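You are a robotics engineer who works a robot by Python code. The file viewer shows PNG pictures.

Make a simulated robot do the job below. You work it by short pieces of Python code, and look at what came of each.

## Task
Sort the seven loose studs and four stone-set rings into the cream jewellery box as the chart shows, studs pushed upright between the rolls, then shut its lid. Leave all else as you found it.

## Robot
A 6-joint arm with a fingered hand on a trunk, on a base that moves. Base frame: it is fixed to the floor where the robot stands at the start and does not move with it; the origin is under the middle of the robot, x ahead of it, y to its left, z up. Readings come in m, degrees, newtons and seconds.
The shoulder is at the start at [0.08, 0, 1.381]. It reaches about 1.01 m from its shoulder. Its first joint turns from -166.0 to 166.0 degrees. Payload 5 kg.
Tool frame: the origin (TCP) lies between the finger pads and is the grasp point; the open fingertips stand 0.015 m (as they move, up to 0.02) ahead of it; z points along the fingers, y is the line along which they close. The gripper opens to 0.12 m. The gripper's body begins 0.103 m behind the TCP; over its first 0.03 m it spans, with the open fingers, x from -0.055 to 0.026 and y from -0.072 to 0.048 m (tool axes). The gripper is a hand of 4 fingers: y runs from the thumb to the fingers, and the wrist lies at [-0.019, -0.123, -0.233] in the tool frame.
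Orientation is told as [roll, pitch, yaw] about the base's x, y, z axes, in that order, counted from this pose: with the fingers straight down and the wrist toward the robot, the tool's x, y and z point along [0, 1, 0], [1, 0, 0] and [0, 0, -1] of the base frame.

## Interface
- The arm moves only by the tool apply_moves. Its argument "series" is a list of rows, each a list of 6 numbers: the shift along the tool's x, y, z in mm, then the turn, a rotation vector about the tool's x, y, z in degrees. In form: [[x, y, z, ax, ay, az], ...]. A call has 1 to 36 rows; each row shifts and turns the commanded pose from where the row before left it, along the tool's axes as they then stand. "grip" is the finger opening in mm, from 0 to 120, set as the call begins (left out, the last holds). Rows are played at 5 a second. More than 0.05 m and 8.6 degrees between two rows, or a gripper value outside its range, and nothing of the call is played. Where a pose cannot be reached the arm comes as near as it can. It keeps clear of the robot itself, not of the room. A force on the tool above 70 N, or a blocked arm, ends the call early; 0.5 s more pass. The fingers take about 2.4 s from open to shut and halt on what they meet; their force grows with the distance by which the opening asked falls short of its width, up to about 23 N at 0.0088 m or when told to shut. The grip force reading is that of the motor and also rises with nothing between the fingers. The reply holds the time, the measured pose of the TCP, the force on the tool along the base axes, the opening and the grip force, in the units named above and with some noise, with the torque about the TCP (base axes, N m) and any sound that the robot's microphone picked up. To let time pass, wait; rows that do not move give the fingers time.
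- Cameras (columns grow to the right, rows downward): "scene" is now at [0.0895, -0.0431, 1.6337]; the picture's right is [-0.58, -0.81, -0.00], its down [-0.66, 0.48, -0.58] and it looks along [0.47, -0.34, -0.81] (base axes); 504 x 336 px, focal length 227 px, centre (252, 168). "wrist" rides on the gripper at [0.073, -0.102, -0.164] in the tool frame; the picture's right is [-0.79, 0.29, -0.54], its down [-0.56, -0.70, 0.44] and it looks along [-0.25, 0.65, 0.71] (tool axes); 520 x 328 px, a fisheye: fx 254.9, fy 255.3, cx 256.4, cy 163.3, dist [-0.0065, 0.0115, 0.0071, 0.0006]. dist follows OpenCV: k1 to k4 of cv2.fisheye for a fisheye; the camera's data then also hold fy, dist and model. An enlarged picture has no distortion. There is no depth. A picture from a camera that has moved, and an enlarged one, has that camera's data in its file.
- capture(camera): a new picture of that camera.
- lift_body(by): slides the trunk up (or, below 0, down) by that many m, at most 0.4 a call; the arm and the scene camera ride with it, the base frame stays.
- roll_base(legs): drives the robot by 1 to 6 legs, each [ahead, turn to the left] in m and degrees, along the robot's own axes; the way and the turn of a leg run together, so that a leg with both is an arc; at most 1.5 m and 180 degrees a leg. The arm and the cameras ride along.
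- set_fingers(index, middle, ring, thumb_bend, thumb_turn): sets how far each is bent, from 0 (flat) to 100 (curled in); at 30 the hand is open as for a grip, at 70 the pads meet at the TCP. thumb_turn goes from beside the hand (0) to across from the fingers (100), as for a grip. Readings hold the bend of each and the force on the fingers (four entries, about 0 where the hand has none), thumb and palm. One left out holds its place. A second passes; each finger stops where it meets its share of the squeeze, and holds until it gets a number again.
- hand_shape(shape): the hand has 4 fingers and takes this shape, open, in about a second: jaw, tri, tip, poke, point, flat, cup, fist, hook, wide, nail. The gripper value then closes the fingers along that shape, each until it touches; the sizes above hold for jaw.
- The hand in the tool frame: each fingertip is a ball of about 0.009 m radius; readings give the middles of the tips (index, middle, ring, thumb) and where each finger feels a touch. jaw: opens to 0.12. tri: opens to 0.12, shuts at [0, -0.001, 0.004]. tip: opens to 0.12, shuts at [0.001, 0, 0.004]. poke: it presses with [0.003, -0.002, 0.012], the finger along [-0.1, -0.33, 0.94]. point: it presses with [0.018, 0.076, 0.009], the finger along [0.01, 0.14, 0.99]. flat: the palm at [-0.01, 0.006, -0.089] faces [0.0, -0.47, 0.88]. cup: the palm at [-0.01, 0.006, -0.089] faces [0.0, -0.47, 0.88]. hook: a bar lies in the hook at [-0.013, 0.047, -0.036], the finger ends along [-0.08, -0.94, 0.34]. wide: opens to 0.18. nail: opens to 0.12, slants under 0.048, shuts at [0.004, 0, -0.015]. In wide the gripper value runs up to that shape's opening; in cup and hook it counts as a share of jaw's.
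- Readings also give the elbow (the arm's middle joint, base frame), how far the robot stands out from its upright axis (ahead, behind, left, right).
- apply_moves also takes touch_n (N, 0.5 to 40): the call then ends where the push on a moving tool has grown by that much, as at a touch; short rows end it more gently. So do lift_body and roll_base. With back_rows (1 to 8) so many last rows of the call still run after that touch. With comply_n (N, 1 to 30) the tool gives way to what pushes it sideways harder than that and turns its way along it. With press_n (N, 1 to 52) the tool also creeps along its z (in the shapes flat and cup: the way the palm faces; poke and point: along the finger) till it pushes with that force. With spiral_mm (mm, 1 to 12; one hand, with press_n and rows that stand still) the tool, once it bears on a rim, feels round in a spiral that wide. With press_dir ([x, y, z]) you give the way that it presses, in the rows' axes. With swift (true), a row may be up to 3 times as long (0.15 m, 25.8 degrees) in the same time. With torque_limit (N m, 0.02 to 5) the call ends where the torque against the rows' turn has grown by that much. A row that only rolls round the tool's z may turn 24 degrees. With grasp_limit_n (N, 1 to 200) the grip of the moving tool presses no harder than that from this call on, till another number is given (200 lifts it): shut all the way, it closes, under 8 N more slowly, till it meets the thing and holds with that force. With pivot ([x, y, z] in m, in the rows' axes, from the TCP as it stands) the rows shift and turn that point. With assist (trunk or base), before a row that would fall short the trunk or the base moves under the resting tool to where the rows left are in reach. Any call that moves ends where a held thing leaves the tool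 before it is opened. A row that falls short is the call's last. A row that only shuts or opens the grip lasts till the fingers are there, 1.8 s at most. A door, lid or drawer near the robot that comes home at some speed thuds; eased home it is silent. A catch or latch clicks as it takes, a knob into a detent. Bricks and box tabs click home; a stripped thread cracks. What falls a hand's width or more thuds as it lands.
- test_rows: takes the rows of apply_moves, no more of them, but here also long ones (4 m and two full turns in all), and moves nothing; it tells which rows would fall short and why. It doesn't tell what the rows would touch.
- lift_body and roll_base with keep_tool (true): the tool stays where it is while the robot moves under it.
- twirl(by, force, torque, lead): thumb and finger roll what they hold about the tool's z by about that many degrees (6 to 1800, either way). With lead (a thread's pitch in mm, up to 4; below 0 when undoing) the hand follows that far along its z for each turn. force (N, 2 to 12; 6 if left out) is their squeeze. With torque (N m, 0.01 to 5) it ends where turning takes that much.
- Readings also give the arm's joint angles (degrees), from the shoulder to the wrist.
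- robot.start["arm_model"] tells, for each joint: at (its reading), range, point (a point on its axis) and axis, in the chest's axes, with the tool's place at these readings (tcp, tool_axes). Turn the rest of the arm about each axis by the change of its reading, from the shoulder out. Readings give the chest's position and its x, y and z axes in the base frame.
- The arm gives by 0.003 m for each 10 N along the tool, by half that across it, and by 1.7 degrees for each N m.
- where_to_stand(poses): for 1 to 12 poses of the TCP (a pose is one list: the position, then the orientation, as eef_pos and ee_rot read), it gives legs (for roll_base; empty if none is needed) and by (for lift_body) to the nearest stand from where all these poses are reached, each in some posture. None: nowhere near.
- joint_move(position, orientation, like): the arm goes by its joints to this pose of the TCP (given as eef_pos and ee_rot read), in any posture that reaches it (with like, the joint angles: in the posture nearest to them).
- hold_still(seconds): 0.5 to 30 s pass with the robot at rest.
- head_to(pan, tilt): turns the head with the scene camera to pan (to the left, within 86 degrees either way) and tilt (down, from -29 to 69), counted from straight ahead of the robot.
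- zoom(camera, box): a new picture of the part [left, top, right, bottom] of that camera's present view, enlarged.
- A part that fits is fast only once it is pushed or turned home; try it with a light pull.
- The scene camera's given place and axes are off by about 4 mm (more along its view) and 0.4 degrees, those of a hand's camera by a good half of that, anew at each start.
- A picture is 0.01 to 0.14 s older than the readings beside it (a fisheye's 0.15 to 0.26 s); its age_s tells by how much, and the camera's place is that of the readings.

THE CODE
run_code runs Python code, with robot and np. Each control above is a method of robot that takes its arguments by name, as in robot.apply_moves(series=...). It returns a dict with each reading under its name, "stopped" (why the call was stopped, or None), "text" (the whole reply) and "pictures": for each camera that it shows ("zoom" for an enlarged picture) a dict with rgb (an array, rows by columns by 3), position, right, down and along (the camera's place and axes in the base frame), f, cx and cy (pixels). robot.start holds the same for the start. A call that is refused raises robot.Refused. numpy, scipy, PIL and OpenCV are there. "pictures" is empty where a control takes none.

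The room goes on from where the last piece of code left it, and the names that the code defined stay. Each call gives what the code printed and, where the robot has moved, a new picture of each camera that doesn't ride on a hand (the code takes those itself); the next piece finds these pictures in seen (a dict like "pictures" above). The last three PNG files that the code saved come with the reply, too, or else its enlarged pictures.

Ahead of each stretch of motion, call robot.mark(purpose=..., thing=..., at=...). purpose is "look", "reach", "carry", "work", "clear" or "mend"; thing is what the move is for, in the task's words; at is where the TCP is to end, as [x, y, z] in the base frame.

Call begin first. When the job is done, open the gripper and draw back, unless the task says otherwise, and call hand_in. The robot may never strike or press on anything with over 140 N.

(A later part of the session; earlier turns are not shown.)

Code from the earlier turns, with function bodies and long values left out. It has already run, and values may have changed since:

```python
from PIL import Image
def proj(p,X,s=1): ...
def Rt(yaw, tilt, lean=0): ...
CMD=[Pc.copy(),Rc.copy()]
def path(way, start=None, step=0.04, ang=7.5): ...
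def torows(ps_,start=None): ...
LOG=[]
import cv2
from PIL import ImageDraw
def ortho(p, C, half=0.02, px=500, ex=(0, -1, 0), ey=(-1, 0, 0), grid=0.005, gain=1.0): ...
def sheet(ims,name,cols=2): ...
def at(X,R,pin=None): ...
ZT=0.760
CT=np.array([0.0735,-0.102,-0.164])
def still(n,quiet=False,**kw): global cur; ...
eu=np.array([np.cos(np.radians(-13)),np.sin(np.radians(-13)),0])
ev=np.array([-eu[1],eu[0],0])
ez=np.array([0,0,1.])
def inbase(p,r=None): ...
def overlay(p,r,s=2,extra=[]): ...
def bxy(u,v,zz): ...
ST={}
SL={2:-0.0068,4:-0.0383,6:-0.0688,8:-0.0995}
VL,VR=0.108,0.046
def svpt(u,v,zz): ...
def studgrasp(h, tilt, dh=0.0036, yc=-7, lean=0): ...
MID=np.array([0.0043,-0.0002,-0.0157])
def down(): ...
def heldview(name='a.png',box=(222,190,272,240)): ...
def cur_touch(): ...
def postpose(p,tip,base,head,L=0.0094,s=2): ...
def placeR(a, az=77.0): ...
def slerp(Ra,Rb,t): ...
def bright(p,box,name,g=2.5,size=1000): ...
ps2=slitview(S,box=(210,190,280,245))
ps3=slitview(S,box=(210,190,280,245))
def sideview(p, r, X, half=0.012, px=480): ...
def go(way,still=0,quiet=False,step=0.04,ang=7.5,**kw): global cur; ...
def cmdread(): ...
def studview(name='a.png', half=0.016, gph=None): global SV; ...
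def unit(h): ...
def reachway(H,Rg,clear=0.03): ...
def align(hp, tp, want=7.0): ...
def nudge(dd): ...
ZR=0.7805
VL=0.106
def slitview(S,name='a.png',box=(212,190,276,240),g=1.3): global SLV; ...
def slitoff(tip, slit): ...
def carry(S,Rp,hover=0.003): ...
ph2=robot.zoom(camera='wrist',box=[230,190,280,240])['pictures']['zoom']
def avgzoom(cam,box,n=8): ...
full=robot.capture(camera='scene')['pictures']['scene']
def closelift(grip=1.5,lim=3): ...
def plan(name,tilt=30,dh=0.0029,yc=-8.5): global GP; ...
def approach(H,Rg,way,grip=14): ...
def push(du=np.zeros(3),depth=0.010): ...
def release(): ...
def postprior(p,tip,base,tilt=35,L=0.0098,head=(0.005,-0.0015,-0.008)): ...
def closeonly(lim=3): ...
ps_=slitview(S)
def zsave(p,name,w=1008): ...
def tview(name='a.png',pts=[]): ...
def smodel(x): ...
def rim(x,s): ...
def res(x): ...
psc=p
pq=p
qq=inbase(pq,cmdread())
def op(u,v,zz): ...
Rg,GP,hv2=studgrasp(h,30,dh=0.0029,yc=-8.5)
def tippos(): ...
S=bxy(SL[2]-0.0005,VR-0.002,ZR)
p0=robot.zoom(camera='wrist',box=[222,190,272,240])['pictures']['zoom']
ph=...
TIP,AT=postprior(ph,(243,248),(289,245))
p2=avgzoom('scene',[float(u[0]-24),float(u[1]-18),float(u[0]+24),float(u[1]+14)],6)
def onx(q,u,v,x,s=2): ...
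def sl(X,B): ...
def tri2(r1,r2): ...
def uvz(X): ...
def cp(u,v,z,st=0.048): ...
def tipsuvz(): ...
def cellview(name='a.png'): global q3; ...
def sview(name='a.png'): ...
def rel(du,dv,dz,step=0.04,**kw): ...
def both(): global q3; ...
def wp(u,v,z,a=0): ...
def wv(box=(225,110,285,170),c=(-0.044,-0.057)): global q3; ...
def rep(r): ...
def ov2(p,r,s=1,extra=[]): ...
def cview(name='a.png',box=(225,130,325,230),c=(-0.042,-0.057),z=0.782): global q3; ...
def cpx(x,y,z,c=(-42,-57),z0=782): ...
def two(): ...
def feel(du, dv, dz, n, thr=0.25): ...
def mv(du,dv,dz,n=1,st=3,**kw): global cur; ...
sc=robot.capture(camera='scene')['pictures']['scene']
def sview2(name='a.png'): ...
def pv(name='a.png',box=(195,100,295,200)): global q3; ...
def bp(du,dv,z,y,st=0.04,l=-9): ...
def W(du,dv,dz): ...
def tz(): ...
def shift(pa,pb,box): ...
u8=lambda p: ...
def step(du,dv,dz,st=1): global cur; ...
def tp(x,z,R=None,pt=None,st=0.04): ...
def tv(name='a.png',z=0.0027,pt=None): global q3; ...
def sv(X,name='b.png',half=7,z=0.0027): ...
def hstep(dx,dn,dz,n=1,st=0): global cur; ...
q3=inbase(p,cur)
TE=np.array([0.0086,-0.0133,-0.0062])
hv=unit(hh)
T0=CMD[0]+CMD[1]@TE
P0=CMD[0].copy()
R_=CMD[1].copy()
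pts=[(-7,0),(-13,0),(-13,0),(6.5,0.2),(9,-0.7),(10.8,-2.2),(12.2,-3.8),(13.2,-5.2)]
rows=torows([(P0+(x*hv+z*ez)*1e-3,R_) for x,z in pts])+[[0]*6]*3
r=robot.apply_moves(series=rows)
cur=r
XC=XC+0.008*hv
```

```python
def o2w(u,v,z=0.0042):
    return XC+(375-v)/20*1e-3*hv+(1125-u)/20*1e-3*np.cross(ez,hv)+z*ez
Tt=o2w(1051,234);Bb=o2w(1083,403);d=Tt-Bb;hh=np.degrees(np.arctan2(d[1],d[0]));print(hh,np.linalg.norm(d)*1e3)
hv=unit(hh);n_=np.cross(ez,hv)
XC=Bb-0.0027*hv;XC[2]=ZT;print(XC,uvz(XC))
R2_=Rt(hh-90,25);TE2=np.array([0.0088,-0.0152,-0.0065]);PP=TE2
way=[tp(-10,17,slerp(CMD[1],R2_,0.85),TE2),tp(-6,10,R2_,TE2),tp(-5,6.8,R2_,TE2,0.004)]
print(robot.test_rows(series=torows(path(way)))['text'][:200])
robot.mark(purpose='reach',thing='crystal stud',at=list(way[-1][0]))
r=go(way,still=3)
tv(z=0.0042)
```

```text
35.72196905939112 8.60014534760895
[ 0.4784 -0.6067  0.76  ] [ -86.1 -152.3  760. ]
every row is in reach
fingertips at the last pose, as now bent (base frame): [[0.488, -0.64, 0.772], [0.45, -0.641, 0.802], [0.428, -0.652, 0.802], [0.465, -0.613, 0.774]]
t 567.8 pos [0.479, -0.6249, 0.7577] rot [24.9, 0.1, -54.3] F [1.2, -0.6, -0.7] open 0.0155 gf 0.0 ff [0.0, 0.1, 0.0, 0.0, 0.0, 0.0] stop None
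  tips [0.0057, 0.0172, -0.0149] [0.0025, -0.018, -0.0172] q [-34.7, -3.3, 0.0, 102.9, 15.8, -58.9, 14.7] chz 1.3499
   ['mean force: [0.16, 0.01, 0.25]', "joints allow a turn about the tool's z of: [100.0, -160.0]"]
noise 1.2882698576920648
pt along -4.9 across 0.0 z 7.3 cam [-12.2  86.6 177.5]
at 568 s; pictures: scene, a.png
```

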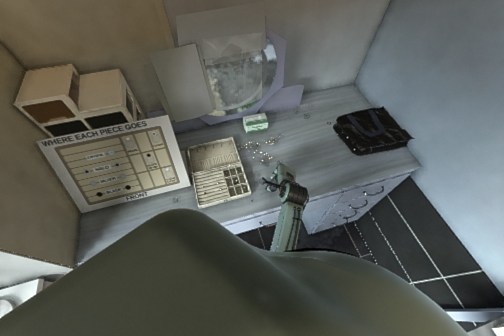

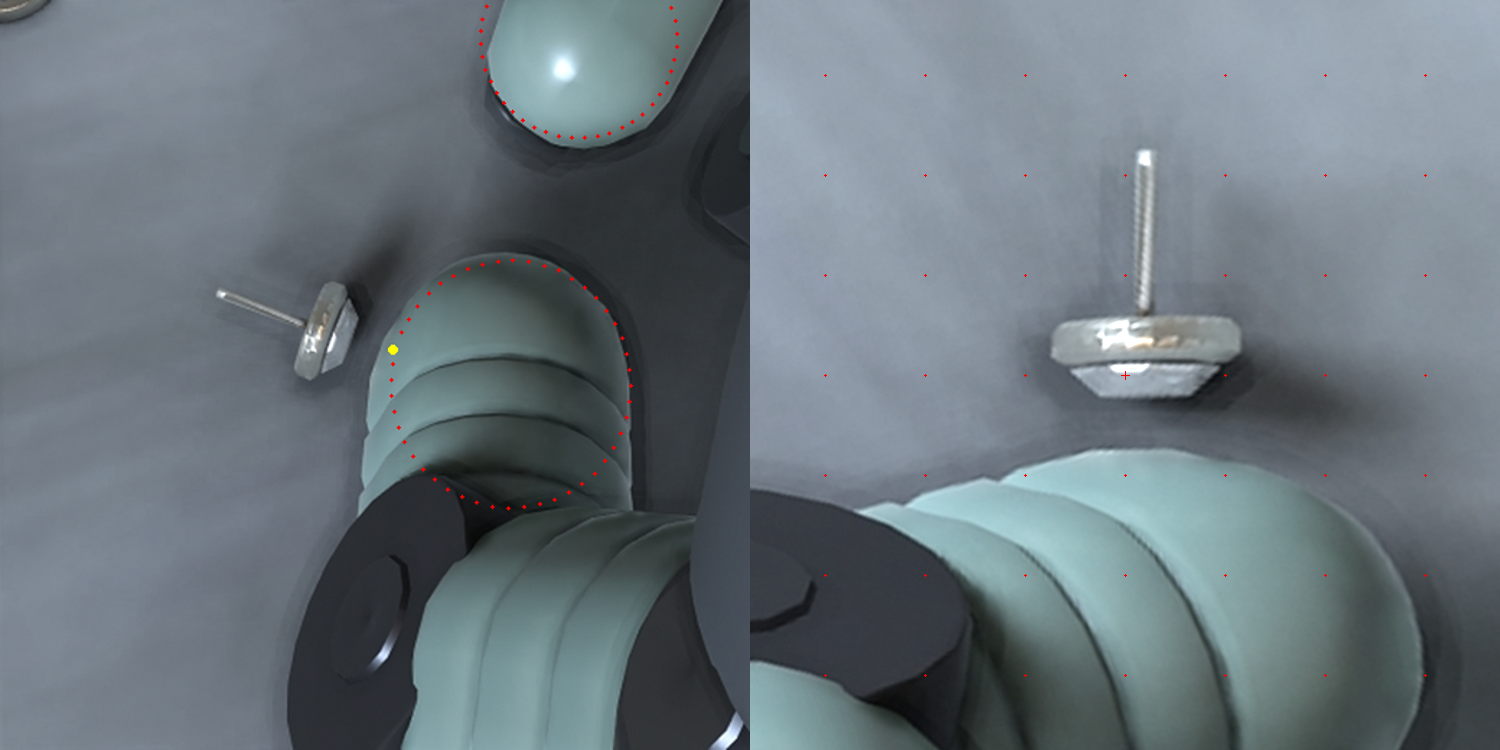

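```python
robot.mark(purpose='work',thing='crystal stud',at=list(CMD[0]+0.0085*hv))
hstep(8.5,-0.7,-0.4,4,3)
tv(z=0.0042)
```

```text
569.3 pt 4.3 -1.3 5.2 ff 0.0 0.0 [] None
noise 2.850423398258208
pt along 4.3 across -1.3 z 5.2 cam [ -3.   85.3 175.4]
at 569 s; pictures: scene, a.png
```

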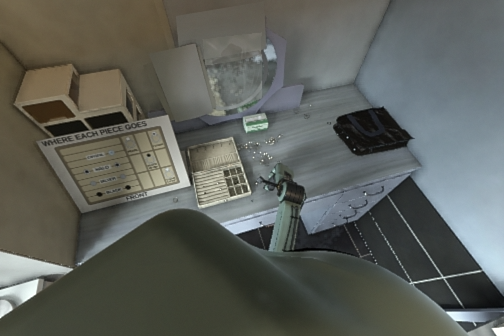

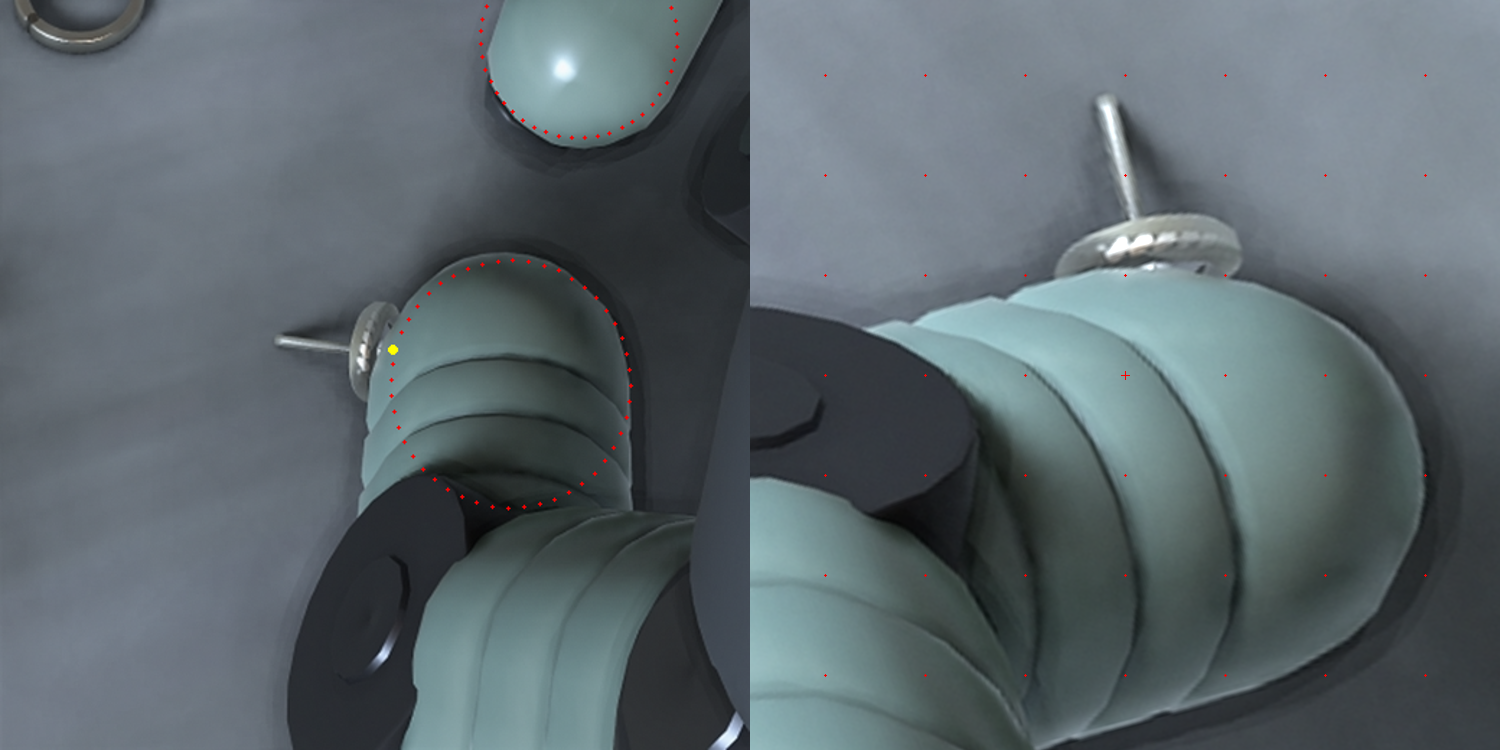

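```python
Hc=o2w(1149,253);Tt=o2w(1106,98);Tt=q3['position']+(Tt-q3['position'])*(q3['position'][2]-ZT-0.0004)/(q3['position'][2]-Tt[2])
d=Tt-Hc;hc=np.degrees(np.arctan2(d[1],d[0]));print(Hc,hc,np.linalg.norm(d)*1e3,uvz(Hc))
ST['crystal']=(Hc,hc)
Cb=bxy(-0.05,0.075,ZR);u=proj(sc,Cb);print(u)
pb=avgzoom('scene',[float(u[0]-27),float(u[1]-24),float(u[0]+27),float(u[1]+24)],8)
im=ortho(pb,Cb,0.08,1120,ex=-ev,ey=-eu,grid=0,gain=1.2);d_=ImageDraw.Draw(im)
for k,s in SL.items():
    y=560-(s+0.05)*7000
    for x0 in (0,1060): d_.line([x0,y,x0+60,y],fill=(255,0,0))
    for v in (VR,VL):
        x=560-(v-0.075)*7000;d_.ellipse([x-2,y-2,x+2,y+2],fill=(255,0,0))
im.save('a.png')
print([ (l['clock'],l['eef_pos'],l['ee_rot']) for l in LOG[-1:]], TIP, AT, S, uvz(S))
```

```text
[ 0.484  -0.6041  0.7642] 37.67908074519802 8.973226476963207 [ -81.2 -148.5  764.2]
[211.3315 185.9635]
noise 1.128412167379554
[(569.3, [0.4872, -0.6206, 0.7556], [24.9, 0.1, -54.3])] [ 0.0103 -0.0041  0.0007] [ 0.5688 -0.1283  0.8124] [ 0.5993 -0.4332  0.7805] [ -7.3  44.  780.5]
at 569 s; pictures: a.png
```

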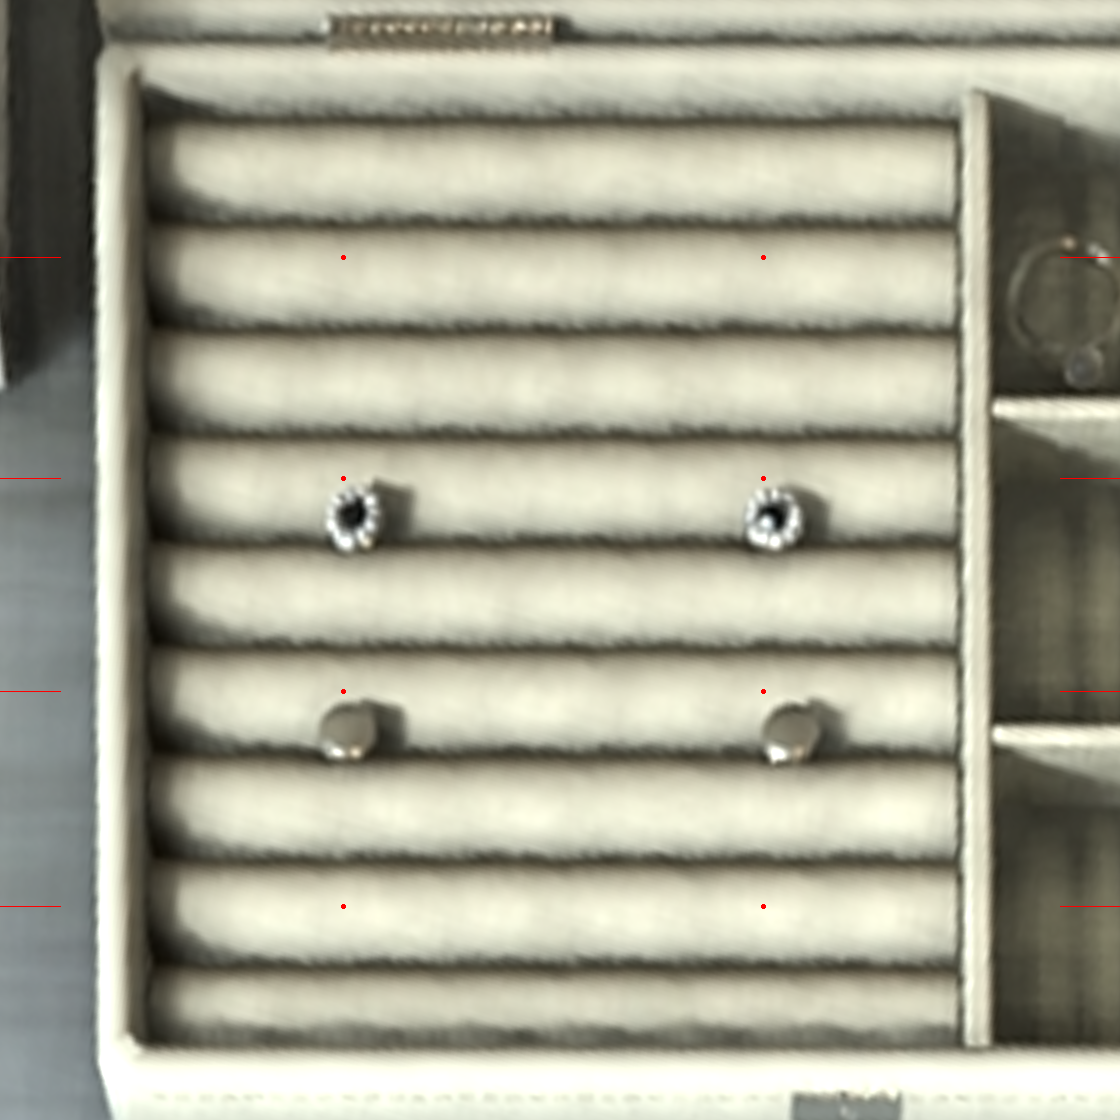

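```python
for k,v in list(globals().items()):
    if isinstance(v,dict) and 'rgb' in v and 'along' in v:
        try:
            o=np.array(v['position']);a=np.array(v['along']);X=o+a*(ZR-o[2])/a[2]
            print(k,v['rgb'].shape,'f %.0f'%v['f'],np.round(o,3),'looks at',np.round(uvz(X)))
        except Exception as e: print(k,e)
```

```text
p1 (336, 504, 3) f 1588 [ 0.09  -0.043  1.634] looks at [-31.  75. 780.]
p2 (336, 504, 3) f 2382 [ 0.113 -0.325  1.512] looks at [-67. -92. 780.]
p3 (336, 504, 3) f 1191 [ 0.09  -0.043  1.634] looks at [-31.  75. 780.]
pw (520, 520, 3) f 955 [ 0.565 -0.361  0.956] looks at [  23. -118.  780.]
ps0 (336, 504, 3) f 227 [ 0.09  -0.043  1.634] looks at [-31.  75. 780.]
pw1 (520, 520, 3) f 1324 [ 0.047 -0.503  1.136] looks at [-185. -198.  780.]
pw2 (520, 520, 3) f 797 [ 0.047 -0.503  1.136] looks at [-185. -198.  780.]
S1 (336, 504, 3) f 1588 [ 0.09  -0.043  1.634] looks at [-31.  75. 780.]
S3 (336, 504, 3) f 1191 [ 0.09  -0.043  1.634] looks at [-31.  75. 780.]
p (520, 520, 3) f 537 [ 0.37  -0.543  0.93 ] looks at [ -55. -149.  780.]
pside0 (336, 504, 3) f 719 [ 0.09  -0.043  1.634] looks at [-31.  75. 780.]
ps1 (336, 504, 3) f 227 [ 0.035 -0.073  1.633] looks at [-464. -301.  780.]
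q2 (520, 520, 3) f 1133 [ 0.454 -0.426  0.979] looks at [ 33. -52. 780.]
pb (336, 504, 3) f 1588 [ 0.113 -0.325  1.599] looks at [ -15. -108.  780.]
pf (328, 520, 3) f 255 [ 0.405 -0.42   0.903] looks at [-113. -138.  780.]
pA (520, 520, 3) f 1940 [ 0.459 -0.422  0.96 ] looks at [ 24. -58. 780.]
pB (520, 520, 3) f 1940 [ 0.459 -0.422  0.96 ] looks at [ 24. -58. 780.]
pf2 (520, 520, 3) f 918 [ 0.473 -0.685  0.95 ] looks at [-135. -383.  780.]
pf3 (520, 520, 3) f 1115 [ 0.481 -0.683  0.919] looks at [-117. -352.  780.]
pf3b (520, 520, 3) f 1115 [ 0.481 -0.683  0.919] looks at [-117. -352.  780.]
pg (520, 520, 3) f 769 [ 0.69  -0.4    0.943] looks at [ 14. -51. 780.]
sc (336, 504, 3) f 227 [ 0.113 -0.325  1.599] looks at [ -15. -108.  780.]
pbig (520, 520, 3) f 505 [ 0.693 -0.403  0.964] looks at [  9. -75. 780.]
qo (520, 520, 3) f 769 [ 0.691 -0.402  0.964] looks at [  9. -73. 780.]
qB (520, 520, 3) f 596 [ 0.449 -0.604  1.061] looks at [-153. -428.  780.]
qA (520, 520, 3) f 1077 [ 0.449 -0.604  1.061] looks at [-153. -428.  780.]
qz (520, 520, 3) f 1940 [ 0.57  -0.464  0.86 ] looks at [ -43. -152.  780.]
q (520, 520, 3) f 1940 [ 0.074 -0.102 -0.164] looks at [-1101.  1011.   780.]
pa (520, 520, 3) f 1640 [ 0.405 -0.42   0.903] looks at [-113. -138.  780.]
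pb_ (520, 520, 3) f 1940 [ 0.57  -0.371  0.94 ] looks at [ -6. -66. 780.]
pheld0 (520, 520, 3) f 1774 [ 0.493 -0.51   0.935] looks at [ -82. -192.  780.]
ph (520, 520, 3) f 1940 [ 0.424 -0.522  0.939] looks at [ -51. -174.  780.]
q0 (520, 520, 3) f 1774 [ 0.074 -0.102 -0.164] looks at [-1101.  1011.   780.]
ps_ (520, 520, 3) f 1940 [ 0.64  -0.256  0.87 ] looks at [ 40. -14. 780.]
ps2 (520, 520, 3) f 1811 [ 0.579 -0.242  0.868] looks at [-30.  30. 780.]
ps3 (520, 520, 3) f 1811 [ 0.584 -0.244  0.881] looks at [-19.   2. 780.]
pz (520, 520, 3) f 1940 [ 0.573 -0.465  0.861] looks at [ -42. -158.  780.]
ph2 (520, 520, 3) f 1940 [ 0.597 -0.187  0.884] looks at [-23.  88. 780.]
full (336, 504, 3) f 227 [ 0.113 -0.325  1.551] looks at [-44. -99. 780.]
pwz (520, 520, 3) f 1940 [ 0.597 -0.187  0.884] looks at [-23.  88. 780.]
p0 (520, 520, 3) f 1940 [ 0.424 -0.522  0.936] looks at [ -54. -173.  780.]
pq (520, 520, 3) f 1940 [ 0.435 -0.532  0.938] looks at [ -49. -187.  780.]
psc (336, 504, 3) f 544 [ 0.112 -0.325  1.512] looks at [-68. -92. 780.]
qq (520, 520, 3) f 1940 [ 0.433 -0.531  0.936] looks at [ -50. -184.  780.]
qw (520, 520, 3) f 1693 [ 0.566 -0.36   0.954] looks at [  22. -111.  780.]
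pcell (520, 520, 3) f 1693 [ 0.565 -0.361  0.956] looks at [  23. -118.  780.]
ptip (520, 520, 3) f 730 [ 0.456 -0.429  0.98 ] looks at [ 37. -57. 780.]
ptip2 (520, 520, 3) f 1133 [ 0.456 -0.429  0.98 ] looks at [ 37. -57. 780.]
qt (520, 520, 3) f 1133 [ 0.074 -0.102 -0.164] looks at [-1101.  1011.   780.]
qn (520, 520, 3) f 1940 [ 0.074 -0.102 -0.164] looks at [-1101.  1011.   780.]
qn2 (520, 520, 3) f 1255 [ 0.074 -0.102 -0.164] looks at [-1101.  1011.   780.]
ptip3 (520, 520, 3) f 1133 [ 0.456 -0.429  0.98 ] looks at [ 37. -57. 780.]
q3 (520, 520, 3) f 1520 [ 0.426 -0.539  0.935] looks at [ -41. -174.  780.]
q4 (520, 520, 3) f 1940 [ 0.378 -0.483  0.92 ] looks at [ -41. -152.  780.]
p4 (520, 520, 3) f 1940 [ 0.381 -0.484  0.921] looks at [ -36. -156.  780.]
p5 (336, 504, 3) f 3630 [ 0.113 -0.325  1.599] looks at [ -15. -108.  780.]
p6 (520, 520, 3) f 1094 [ 0.453 -0.403  0.946] looks at [ 64. -80. 780.]
q6_ (520, 520, 3) f 1094 [ 0.454 -0.402  0.944] looks at [ 59. -74. 780.]
qa (520, 520, 3) f 1640 [ 0.404 -0.42   0.901] looks at [-116. -134.  780.]
pC (520, 520, 3) f 1940 [ 0.459 -0.422  0.96 ] looks at [ 24. -58. 780.]
pD (520, 520, 3) f 1940 [ 0.458 -0.421  0.944] looks at [  8. -50. 780.]
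pE (520, 520, 3) f 1940 [ 0.461 -0.42   0.942] looks at [  8. -47. 780.]
pF (520, 520, 3) f 1940 [ 0.46  -0.419  0.942] looks at [  7. -47. 780.]
pG (520, 520, 3) f 1940 [ 0.47  -0.422  0.966] looks at [ 35. -57. 780.]
pH (520, 520, 3) f 1940 [ 0.47  -0.422  0.966] looks at [ 35. -57. 780.]
pG2 (520, 520, 3) f 1940 [ 0.466 -0.421  0.954] looks at [ 21. -53. 780.]
pI (520, 520, 3) f 1940 [ 0.468 -0.423  0.943] looks at [ 12. -49. 780.]
at 569 s; pictures: none, as the robot has not moved
```

```python
ims=[ortho(x,bxy(-0.05,0.02,ZR),0.13,520,ex=-ev,ey=-eu,grid=0.01,gain=1.2) for x in (p2,psc,full)]
sheet(ims,'a.png')
# scene vs wrist for desk things
Cd=bxy(-0.065,-0.125,ZT+0.003);u=proj(sc,Cd)
pd_=avgzoom('scene',[float(u[0]-24),float(u[1]-16),float(u[0]+24),float(u[1]+16)],8)
pwf=avgzoom('wrist',[130,110,300,280],2);qwf=inbase(pwf,cur)
sheet([ortho(pd_,Cd,0.0375,750,ex=-ev,ey=-eu,grid=0.005,gain=1.2),ortho(dict(qwf,rgb=pwf['rgb']),Cd,0.0375,750,ex=-ev,ey=-eu,grid=0.005,gain=1.2)],'b.png')
```

```text
noise 1.1331988940675037
noise 1.8645383092870818
at 569 s; pictures: a.png, b.png
```

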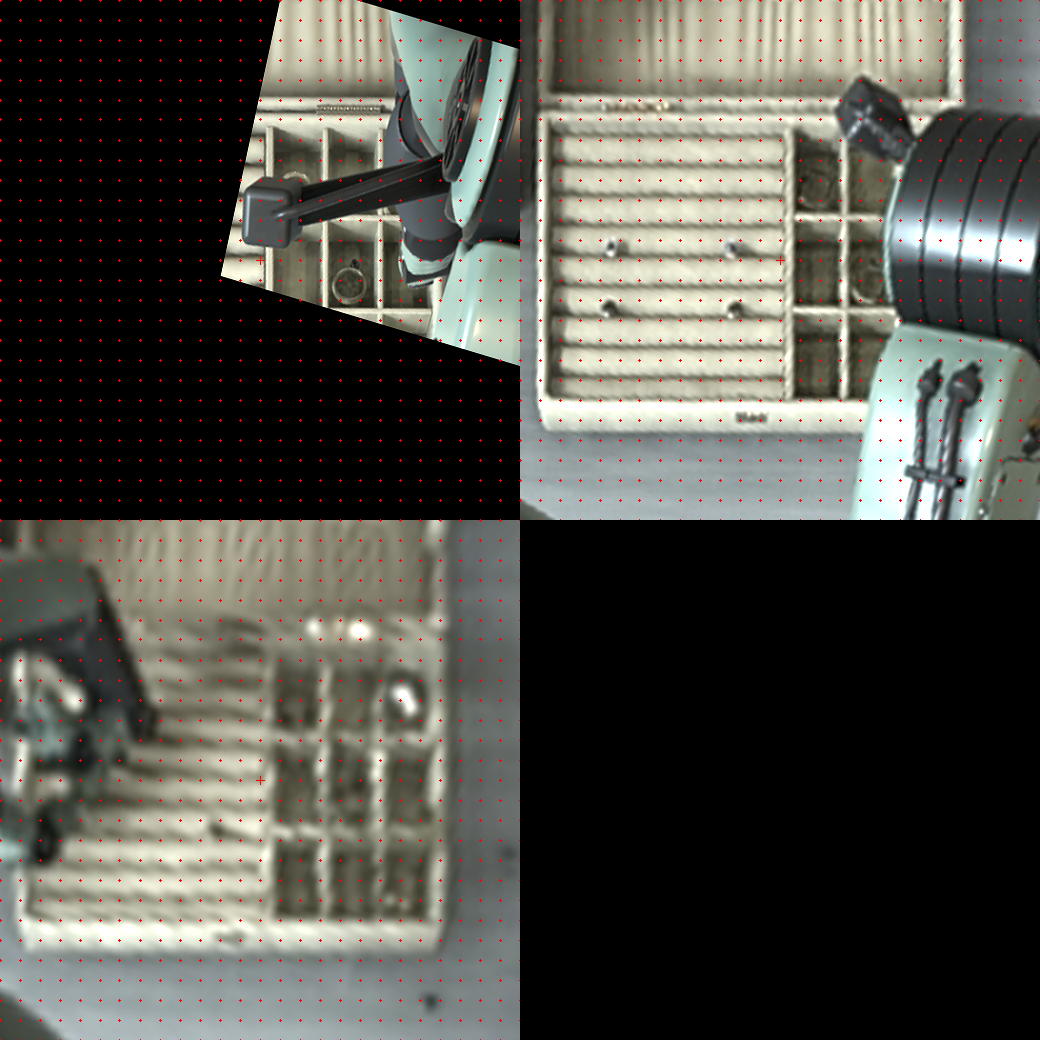

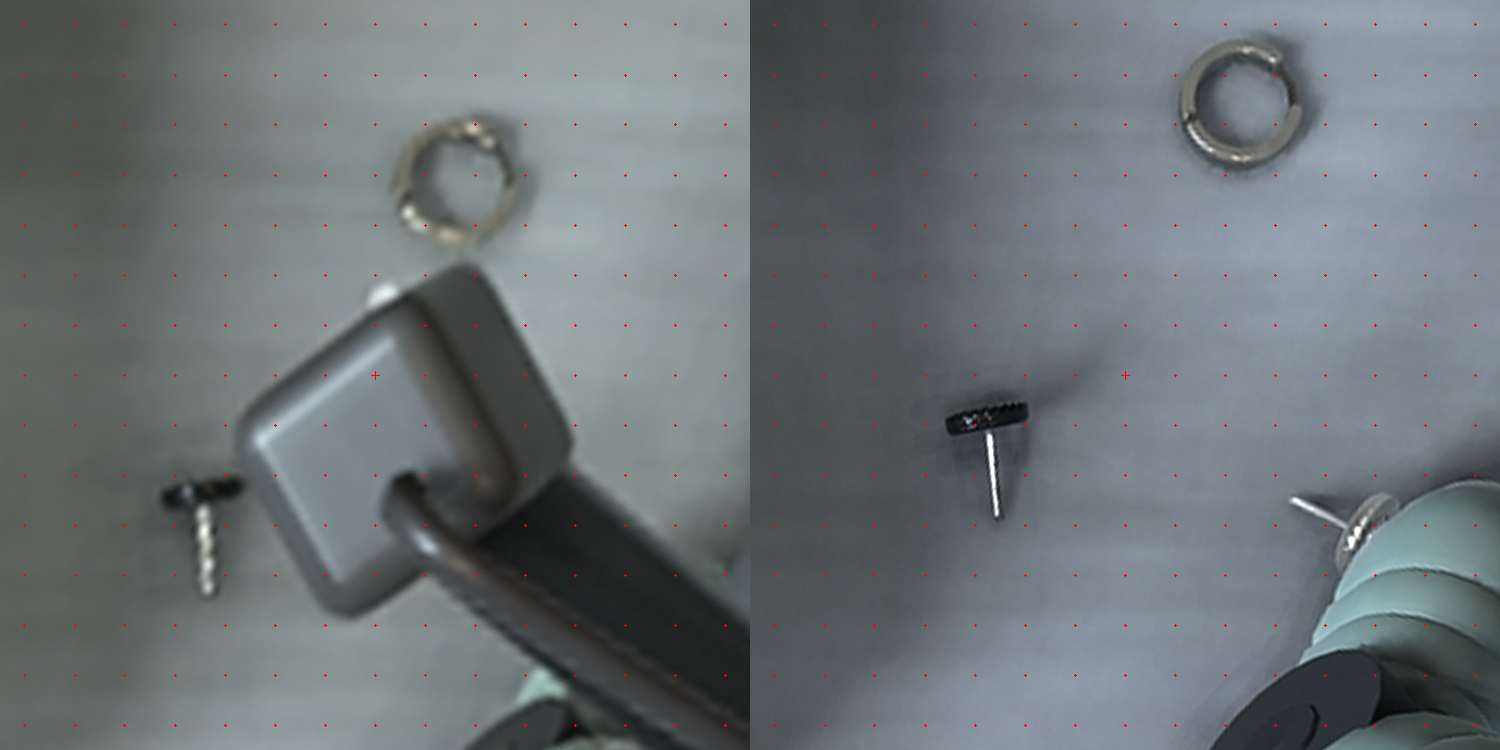

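```python
sheet([Image.fromarray(u8(x)['rgb']) for x in (p0,ph,pq,qq,ps2,ps3,ps_,ph2)],'a.png')
for nm in ('p0','ph','pq','qq','ps2','ps3','ps_','ph2'):
    x=globals()[nm];print(nm,x['f'],x['cx'],x['cy'],x.get('age_s'))
print(MID,GP,CT)
```

```text
p0 1939.9 334.6 -145.0 0.182
ph 1939.9 334.6 -145.0 0.184
pq 1939.9 360.9 -255.8 0.198
qq 1939.9 360.9 -255.8 0.198
ps2 1811.2 345.6 -139.5 0.178
ps3 1811.2 345.6 -139.5 0.187
ps_ 1939.9 358.9 -146.0 0.183
ph2 1939.9 271.0 -144.0 0.194
[ 0.0043 -0.0002 -0.0157] [ 0.0038 -0.0006 -0.0092] [ 0.0735 -0.102  -0.164 ]
at 569 s; pictures: none, as the robot has not moved
```

View /tmp/a.png

```text
The path /tmp/a.png does not exist. Please provide a valid path.
```

```python
sheet([Image.fromarray(u8(x)['rgb']) for x in (p0,ph,pq,qq,ps2,ps3,ps_,ph2)],'c.png',4)
import os;print(os.getcwd())
```

```text
/workdir/runs/start0
at 569 s; pictures: none, as the robot has not moved
```

View /workdir/runs/start0/c.png

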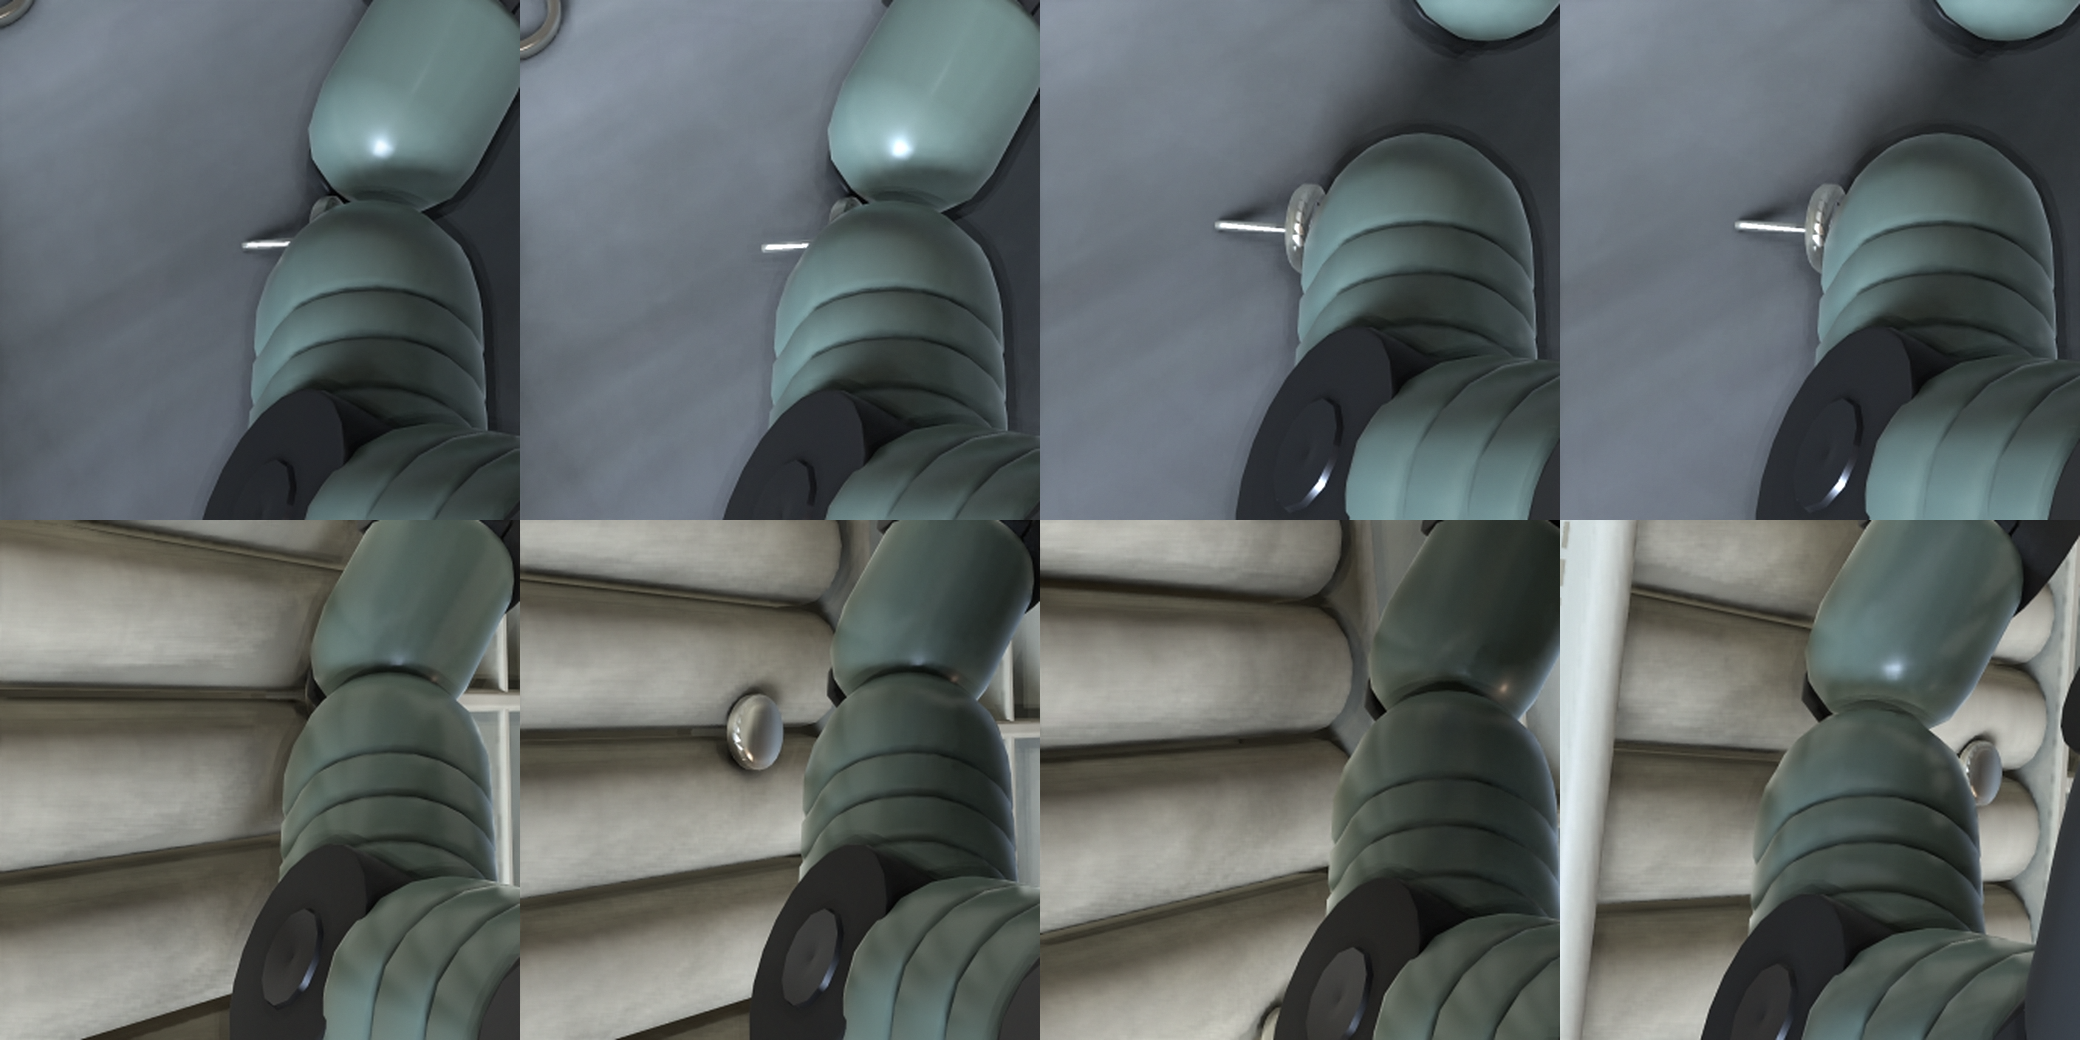

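```python
def findtip(p):
    g=p['rgb'].astype(float).mean(2);sub=g[195:300,195:292];bg=np.median(sub[:,:25])
    ys,xs=np.nonzero(sub>bg+55)
    if len(xs)<25: return None
    xs=xs+195;ys=ys+195;x0=np.percentile(xs,2);k=xs<x0+45
    a,b=np.polyfit(xs[k],ys[k],1)
    return (x0,a*x0+b),(x0+45,a*(x0+45)+b)
def findslit(p,q,S,ks=(0.0,0.016),rng=0.007):
    g=p['rgb'].astype('f4').mean(2);ds=np.arange(-rng,rng+1e-9,0.0001);kk=np.linspace(ks[0],ks[1],25)
    X=np.array([S[0],S[1],0.7765])+ds[:,None,None]*eu+kk[None,:,None]*ev-q['position']
    zc=X@q['along'];u=q['cx']+q['f']*(X@q['right'])/zc-0.5;v=q['cy']+q['f']*(X@q['down'])/zc-0.5
    pr=np.median(cv2.remap(g,u.astype('f4'),v.astype('f4'),cv2.INTER_LINEAR,borderMode=cv2.BORDER_REPLICATE),1)
    sm=np.convolve(np.pad(pr,5,'edge'),np.ones(11)/11,'valid');i=np.argmin(sm)
    return ds[i],pr,(u[i],v[i])
for x in (p0,ph): print(findtip(x))
ims=[]
for x,(su,sv_) in ((ps2,(SL[6],VR)),(ps3,(SL[6],VR)),(ps_,(SL[2],VR)),(ph2,(SL[6],VL))):
    d,pr,(uu,vv)=findslit(x,x,bxy(su,sv_,ZR));print(round(d*1e3,1),np.round(pr[::5]).astype(int))
    im=Image.fromarray(u8(x)['rgb']);dd=ImageDraw.Draw(im)
    for a,b in zip(uu,vv): dd.ellipse([a-1,b-1,a+1,b+1],fill=(0,255,0))
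    ims.append(im)
sheet(ims,'a.png')
```

```text
((np.float64(244.66), np.float64(244.91690695438535)), (np.float64(289.65999999999997), np.float64(242.8877745271637)))
((np.float64(243.68), np.float64(247.26916907061207)), (np.float64(288.68), np.float64(244.86292294043972)))
1.0 [133 127 122 119 116 113 109 101  90  79  68  71  70  77  70  62  56  62  58 122 135 136 135 138 142 148 156 148 145]
2.5 [161 159 154 151 148 143 140 136 127 117 106  93  82  80  78  82  77  68  51  53  52  92 130 138 146 154 157 161 164]
0.0 [144 137 134 125 115 103  89  76  70  70  74  73  69  35  45  40 113 132 137 144 158 164 168 172 170 167 168 165 163]
1.3 [148 143 138 132 128 124 118 112 100  86  82  78  80  82  75  60  65  56  60 128 139 138 149 154 153 153 154 161 158]
at 569 s; pictures: a.png
```

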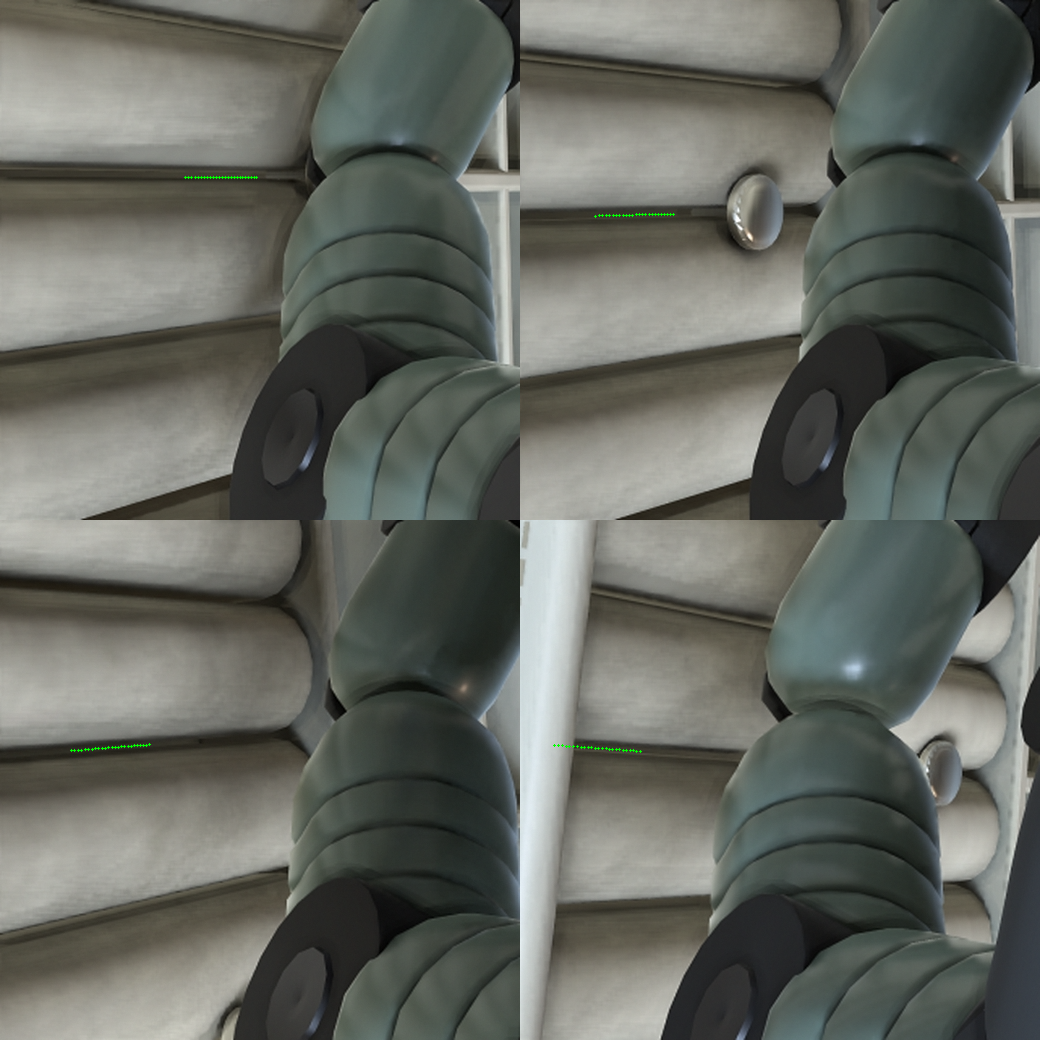

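```python
THING='crystal stud';S=bxy(-0.0065,0.046,ZR)
H=np.array([Hc[0],Hc[1],ZT+0.0043]);Rg,GP,hv_=studgrasp(hc,30,dh=0.0029,yc=-8.5)
way=[(CMD[0]-0.003*hv+0.008*ez,slerp(CMD[1],Rg,0.3)),at(H+0.014*ez,Rg,GP),at(H+0.005*ez,Rg,GP)+(0.009,)]
print(robot.test_rows(series=torows(path(way)))['text'][:100])
pq=approach(H,Rg,way)
print(tippos())
```

```text
every row is in reach
fingertips at the last pose, as now bent (base frame): [[0.491, -0.621, 0.774]
t 571.9 pos [0.4869, -0.604, 0.7563] rot [29.9, 0.2, -60.8] F [-0.2, -0.1, 1.6] open 0.0154 gf 0.0 ff [0.0, 0.0, 0.1, 0.0, 1.5, 0.0] stop stopped in row 5: the force on the tool changed by as much as was asked; the commanded pose now lies on the row's line, as far along as the tool got
  tips [0.0057, 0.0172, -0.0149] [0.0029, -0.0185, -0.0161] q [-38.0, -6.5, 0.0, 104.1, 13.0, -53.2, 25.8] chz 1.3509
   ['touch: [-, -, -, [-0.0025, -0.0143, -0.0062]]', "joints allow a turn about the tool's z of: [100.0, -170.0]", "stopped in row 5: the force on the tool changed by as much as was asked; the commanded pose now lies on the row's line, as far along as the tool got"]
grip point height 4.9 (cmd 6.2, read 6.2)
grip point height 4.9 (cmd 6.2, read 6.2)
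(np.float64(836.722891566265), np.float64(414.9759036144578))
at 572 s; pictures: scene, a.png
```

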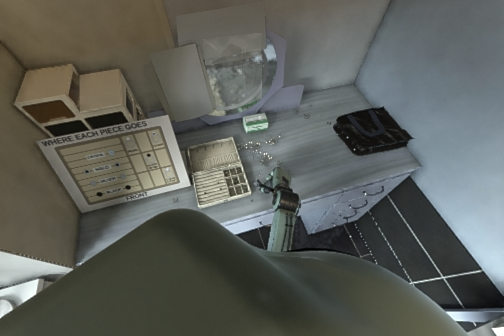

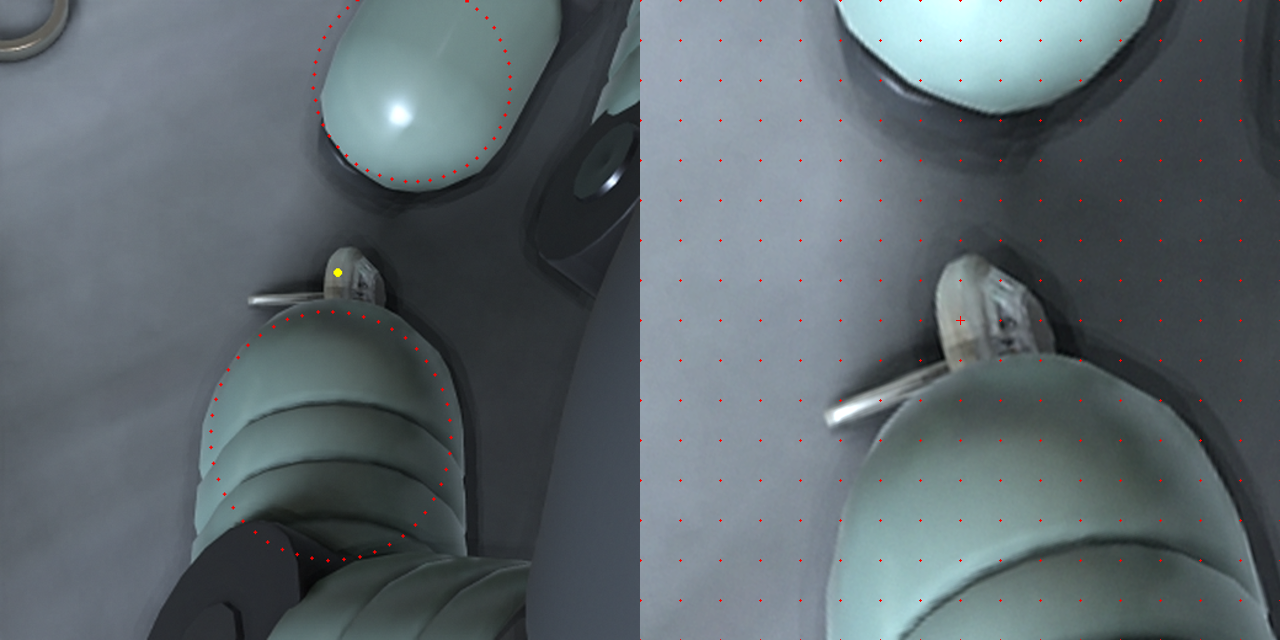

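```python
dd=svpt(830,417,ZT+0.0004)-svpt(793,393,ZT+0.0004);print(dd*1e3)
r=nudge(dd)
print(tippos())
```

```text
[-2.2509  0.1483  0.    ]
t 573.3 pos [0.484, -0.6039, 0.756] rot [29.9, 0.2, -60.8] F [-0.9, -0.5, 1.3] open 0.0152 gf 0.1 ff [0.0, 0.0, 0.0, 0.0, 0.9, 0.0] stop stopped in row 4: the force on the tool changed by as much as was asked; the commanded pose now lies on the row's line, as far along as the tool got
  tips [0.0057, 0.0172, -0.0149] [0.0031, -0.0169, -0.0167] q [-37.7, -6.8, 0.0, 104.5, 13.2, -53.3, 25.4] chz 1.3509
   ['touch: [-, -, -, [-0.0036, -0.014, -0.0066]]', "joints allow a turn about the tool's z of: [100.0, -160.0]", "stopped in row 4: the force on the tool changed by as much as was asked; the commanded pose now lies on the row's line, as far along as the tool got"]
grip point height 4.9 (cmd 5.9, read 5.9)
(np.float64(790.1527777777778), np.float64(387.59722222222223))
at 573 s; pictures: scene, a.png
```

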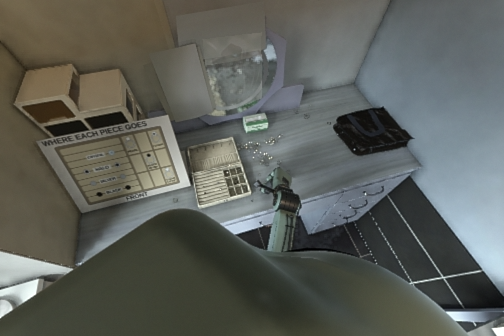

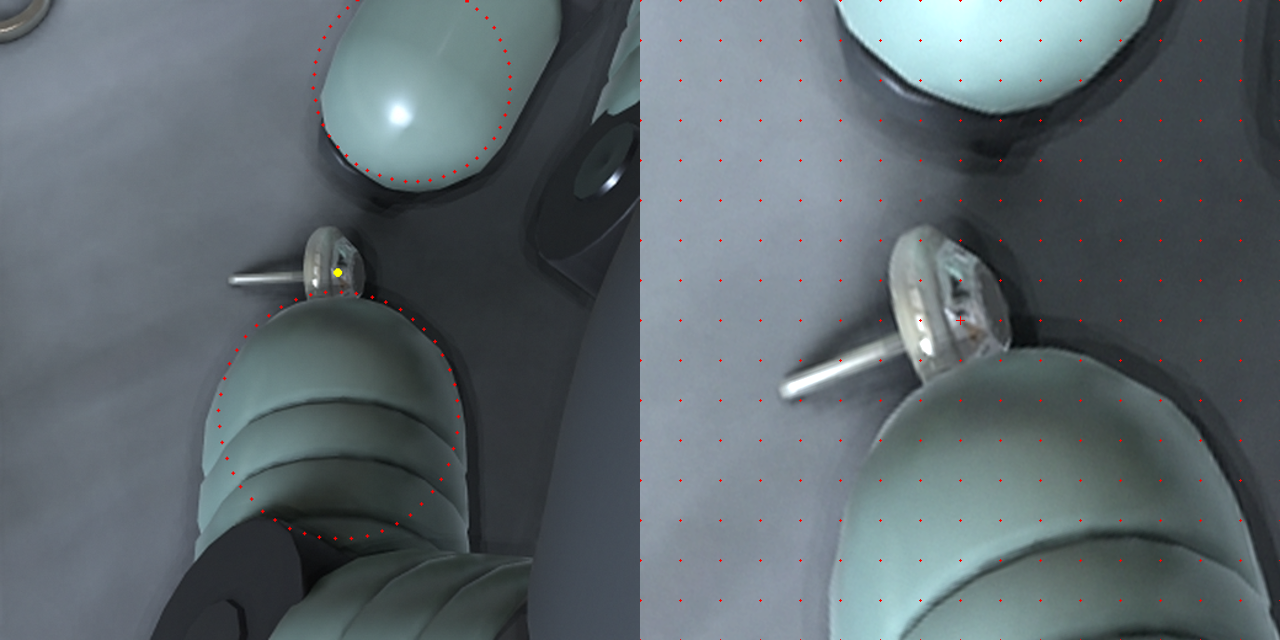

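```python
def carryway(S,Rp,hover=0.002,start=None):
    Pa,Ra=start or CMD;T0=Pa+Ra@TIP;D=S-T0
    A=T0+D*0.07;A[2]=0.802;B=T0+D*0.86;B[2]=0.806
    return [(Pa+0.006*ez,Ra),at(A,slerp(Ra,Rp,0.11),TIP),at(B,slerp(Ra,Rp,0.62),TIP),at(S+0.011*ez,slerp(Ra,Rp,0.88),TIP),at(S+hover*ez,Rp,TIP)]
def grab_place(S_,lim=2,hold=1,L=0.0098):
    global TIP,AT,DBG,S
    S=S_;DBG={}
    r=still(2,quiet=True,grip=1.5,grasp_limit_n=lim);print(r['clock'],'closed',r['finger forces'],cur_touch())
    if min(r['finger forces'][0],r['finger forces'][4])<0.4: print('NOT HELD');return False
    robot.mark(purpose='carry',thing=THING,at=list(S))
    r=go([(CMD[0]+0.003*ez,CMD[1])],quiet=True,grasp_limit_n=hold);print(r['clock'],'lifted',r['finger forces'],cur_touch(),r['stopped'])
    p=robot.zoom(camera='wrist',box=[222,190,272,240])['pictures']['zoom'];DBG['held']=p;DBG['r']=r
    tb=findtip(p);print(tb)
    if tb is None or r['stopped'] or min(r['finger forces'][0],r['finger forces'][4])<0.25 or not(225<tb[0][0]<268 and 220<tb[0][1]<262): print('doubtful hold');return False
    TIP,AT=postprior(p,tb[0],tb[1],L=L)
    if abs(AT[1])>0.33: print('post askew');return False
    Rp=placeR(AT)
    r=go(carryway(S,Rp)[1:],still=2,quiet=True,step=0.049,ang=8.55);print(r['clock'],'over slit',r['finger forces'],cur_touch(),r['stopped'])
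    p=robot.zoom(camera='wrist',box=[212,190,276,240])['pictures']['zoom'];DBG['slit']=p
    if r['stopped'] or min(r['finger forces'][0],r['finger forces'][4])<0.25: print('lost?');return False
    rr=cmdread();q=inbase(p,rr);T=CMD[0]+CMD[1]@TIP
    d,pr,uv=findslit(p,q,S,ks=(-0.006,0.012));du=(S+d*eu-T)@eu;DBG.update(uv=uv,pr=pr,q=q,T=T);print('slit at %.1f, shift %.1f'%(d*1e3,du*1e3))
    if abs(du)>0.005: return False
    robot.mark(purpose='work',thing=THING,at=list(CMD[0]+du*eu-0.007*ez))
    r=go([(CMD[0]+du*eu-0.001*ez,CMD[1]),(CMD[0]+du*eu-0.011*ez,CMD[1],0.002)],touch_n=2,quiet=True);print(r['clock'],'pushed',r['finger forces'],cur_touch(),r['stopped'],uvz(CMD[0]+CMD[1]@TIP))
    return True
def showdbg():
    ims=[]
    if 'held' in DBG: ims.append(overlay(DBG['held'],DBG['r'],1))
    if 'slit' in DBG:
        im=Image.fromarray(DBG['slit']['rgb']).point(lambda v:min(255,int(v*1.4)));dd=ImageDraw.Draw(im)
        if 'uv' in DBG:
            for a,b in zip(*DBG['uv']): dd.ellipse([a-.6,b-.6,a+.6,b+.6],fill=(0,255,0))
        ims.append(im)
    p=robot.zoom(camera='wrist',box=[212,190,276,240])['pictures']['zoom']
    ims.append(Image.fromarray(p['rgb']).point(lambda v:min(255,int(v*1.4))));sheet(ims,'a.png',3)
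Rp=placeR(AT);w=carryway(S,Rp,start=(CMD[0]+0.003*ez,CMD[1]))[1:];pp=path(w,step=0.049,ang=8.55)
t=robot.test_rows(series=torows(pp))['text'];print(len(pp),t[:60])
if t.startswith('every'):
    ok=grab_place(S);showdbg()
```

```text
8 every row is in reach
fingertips at the last pose, as now be
574.8 closed [0.1, 0.0, 0.0, 0.1, 0.0, 0.0] []
NOT HELD
at 575 s; pictures: scene, a.png
```

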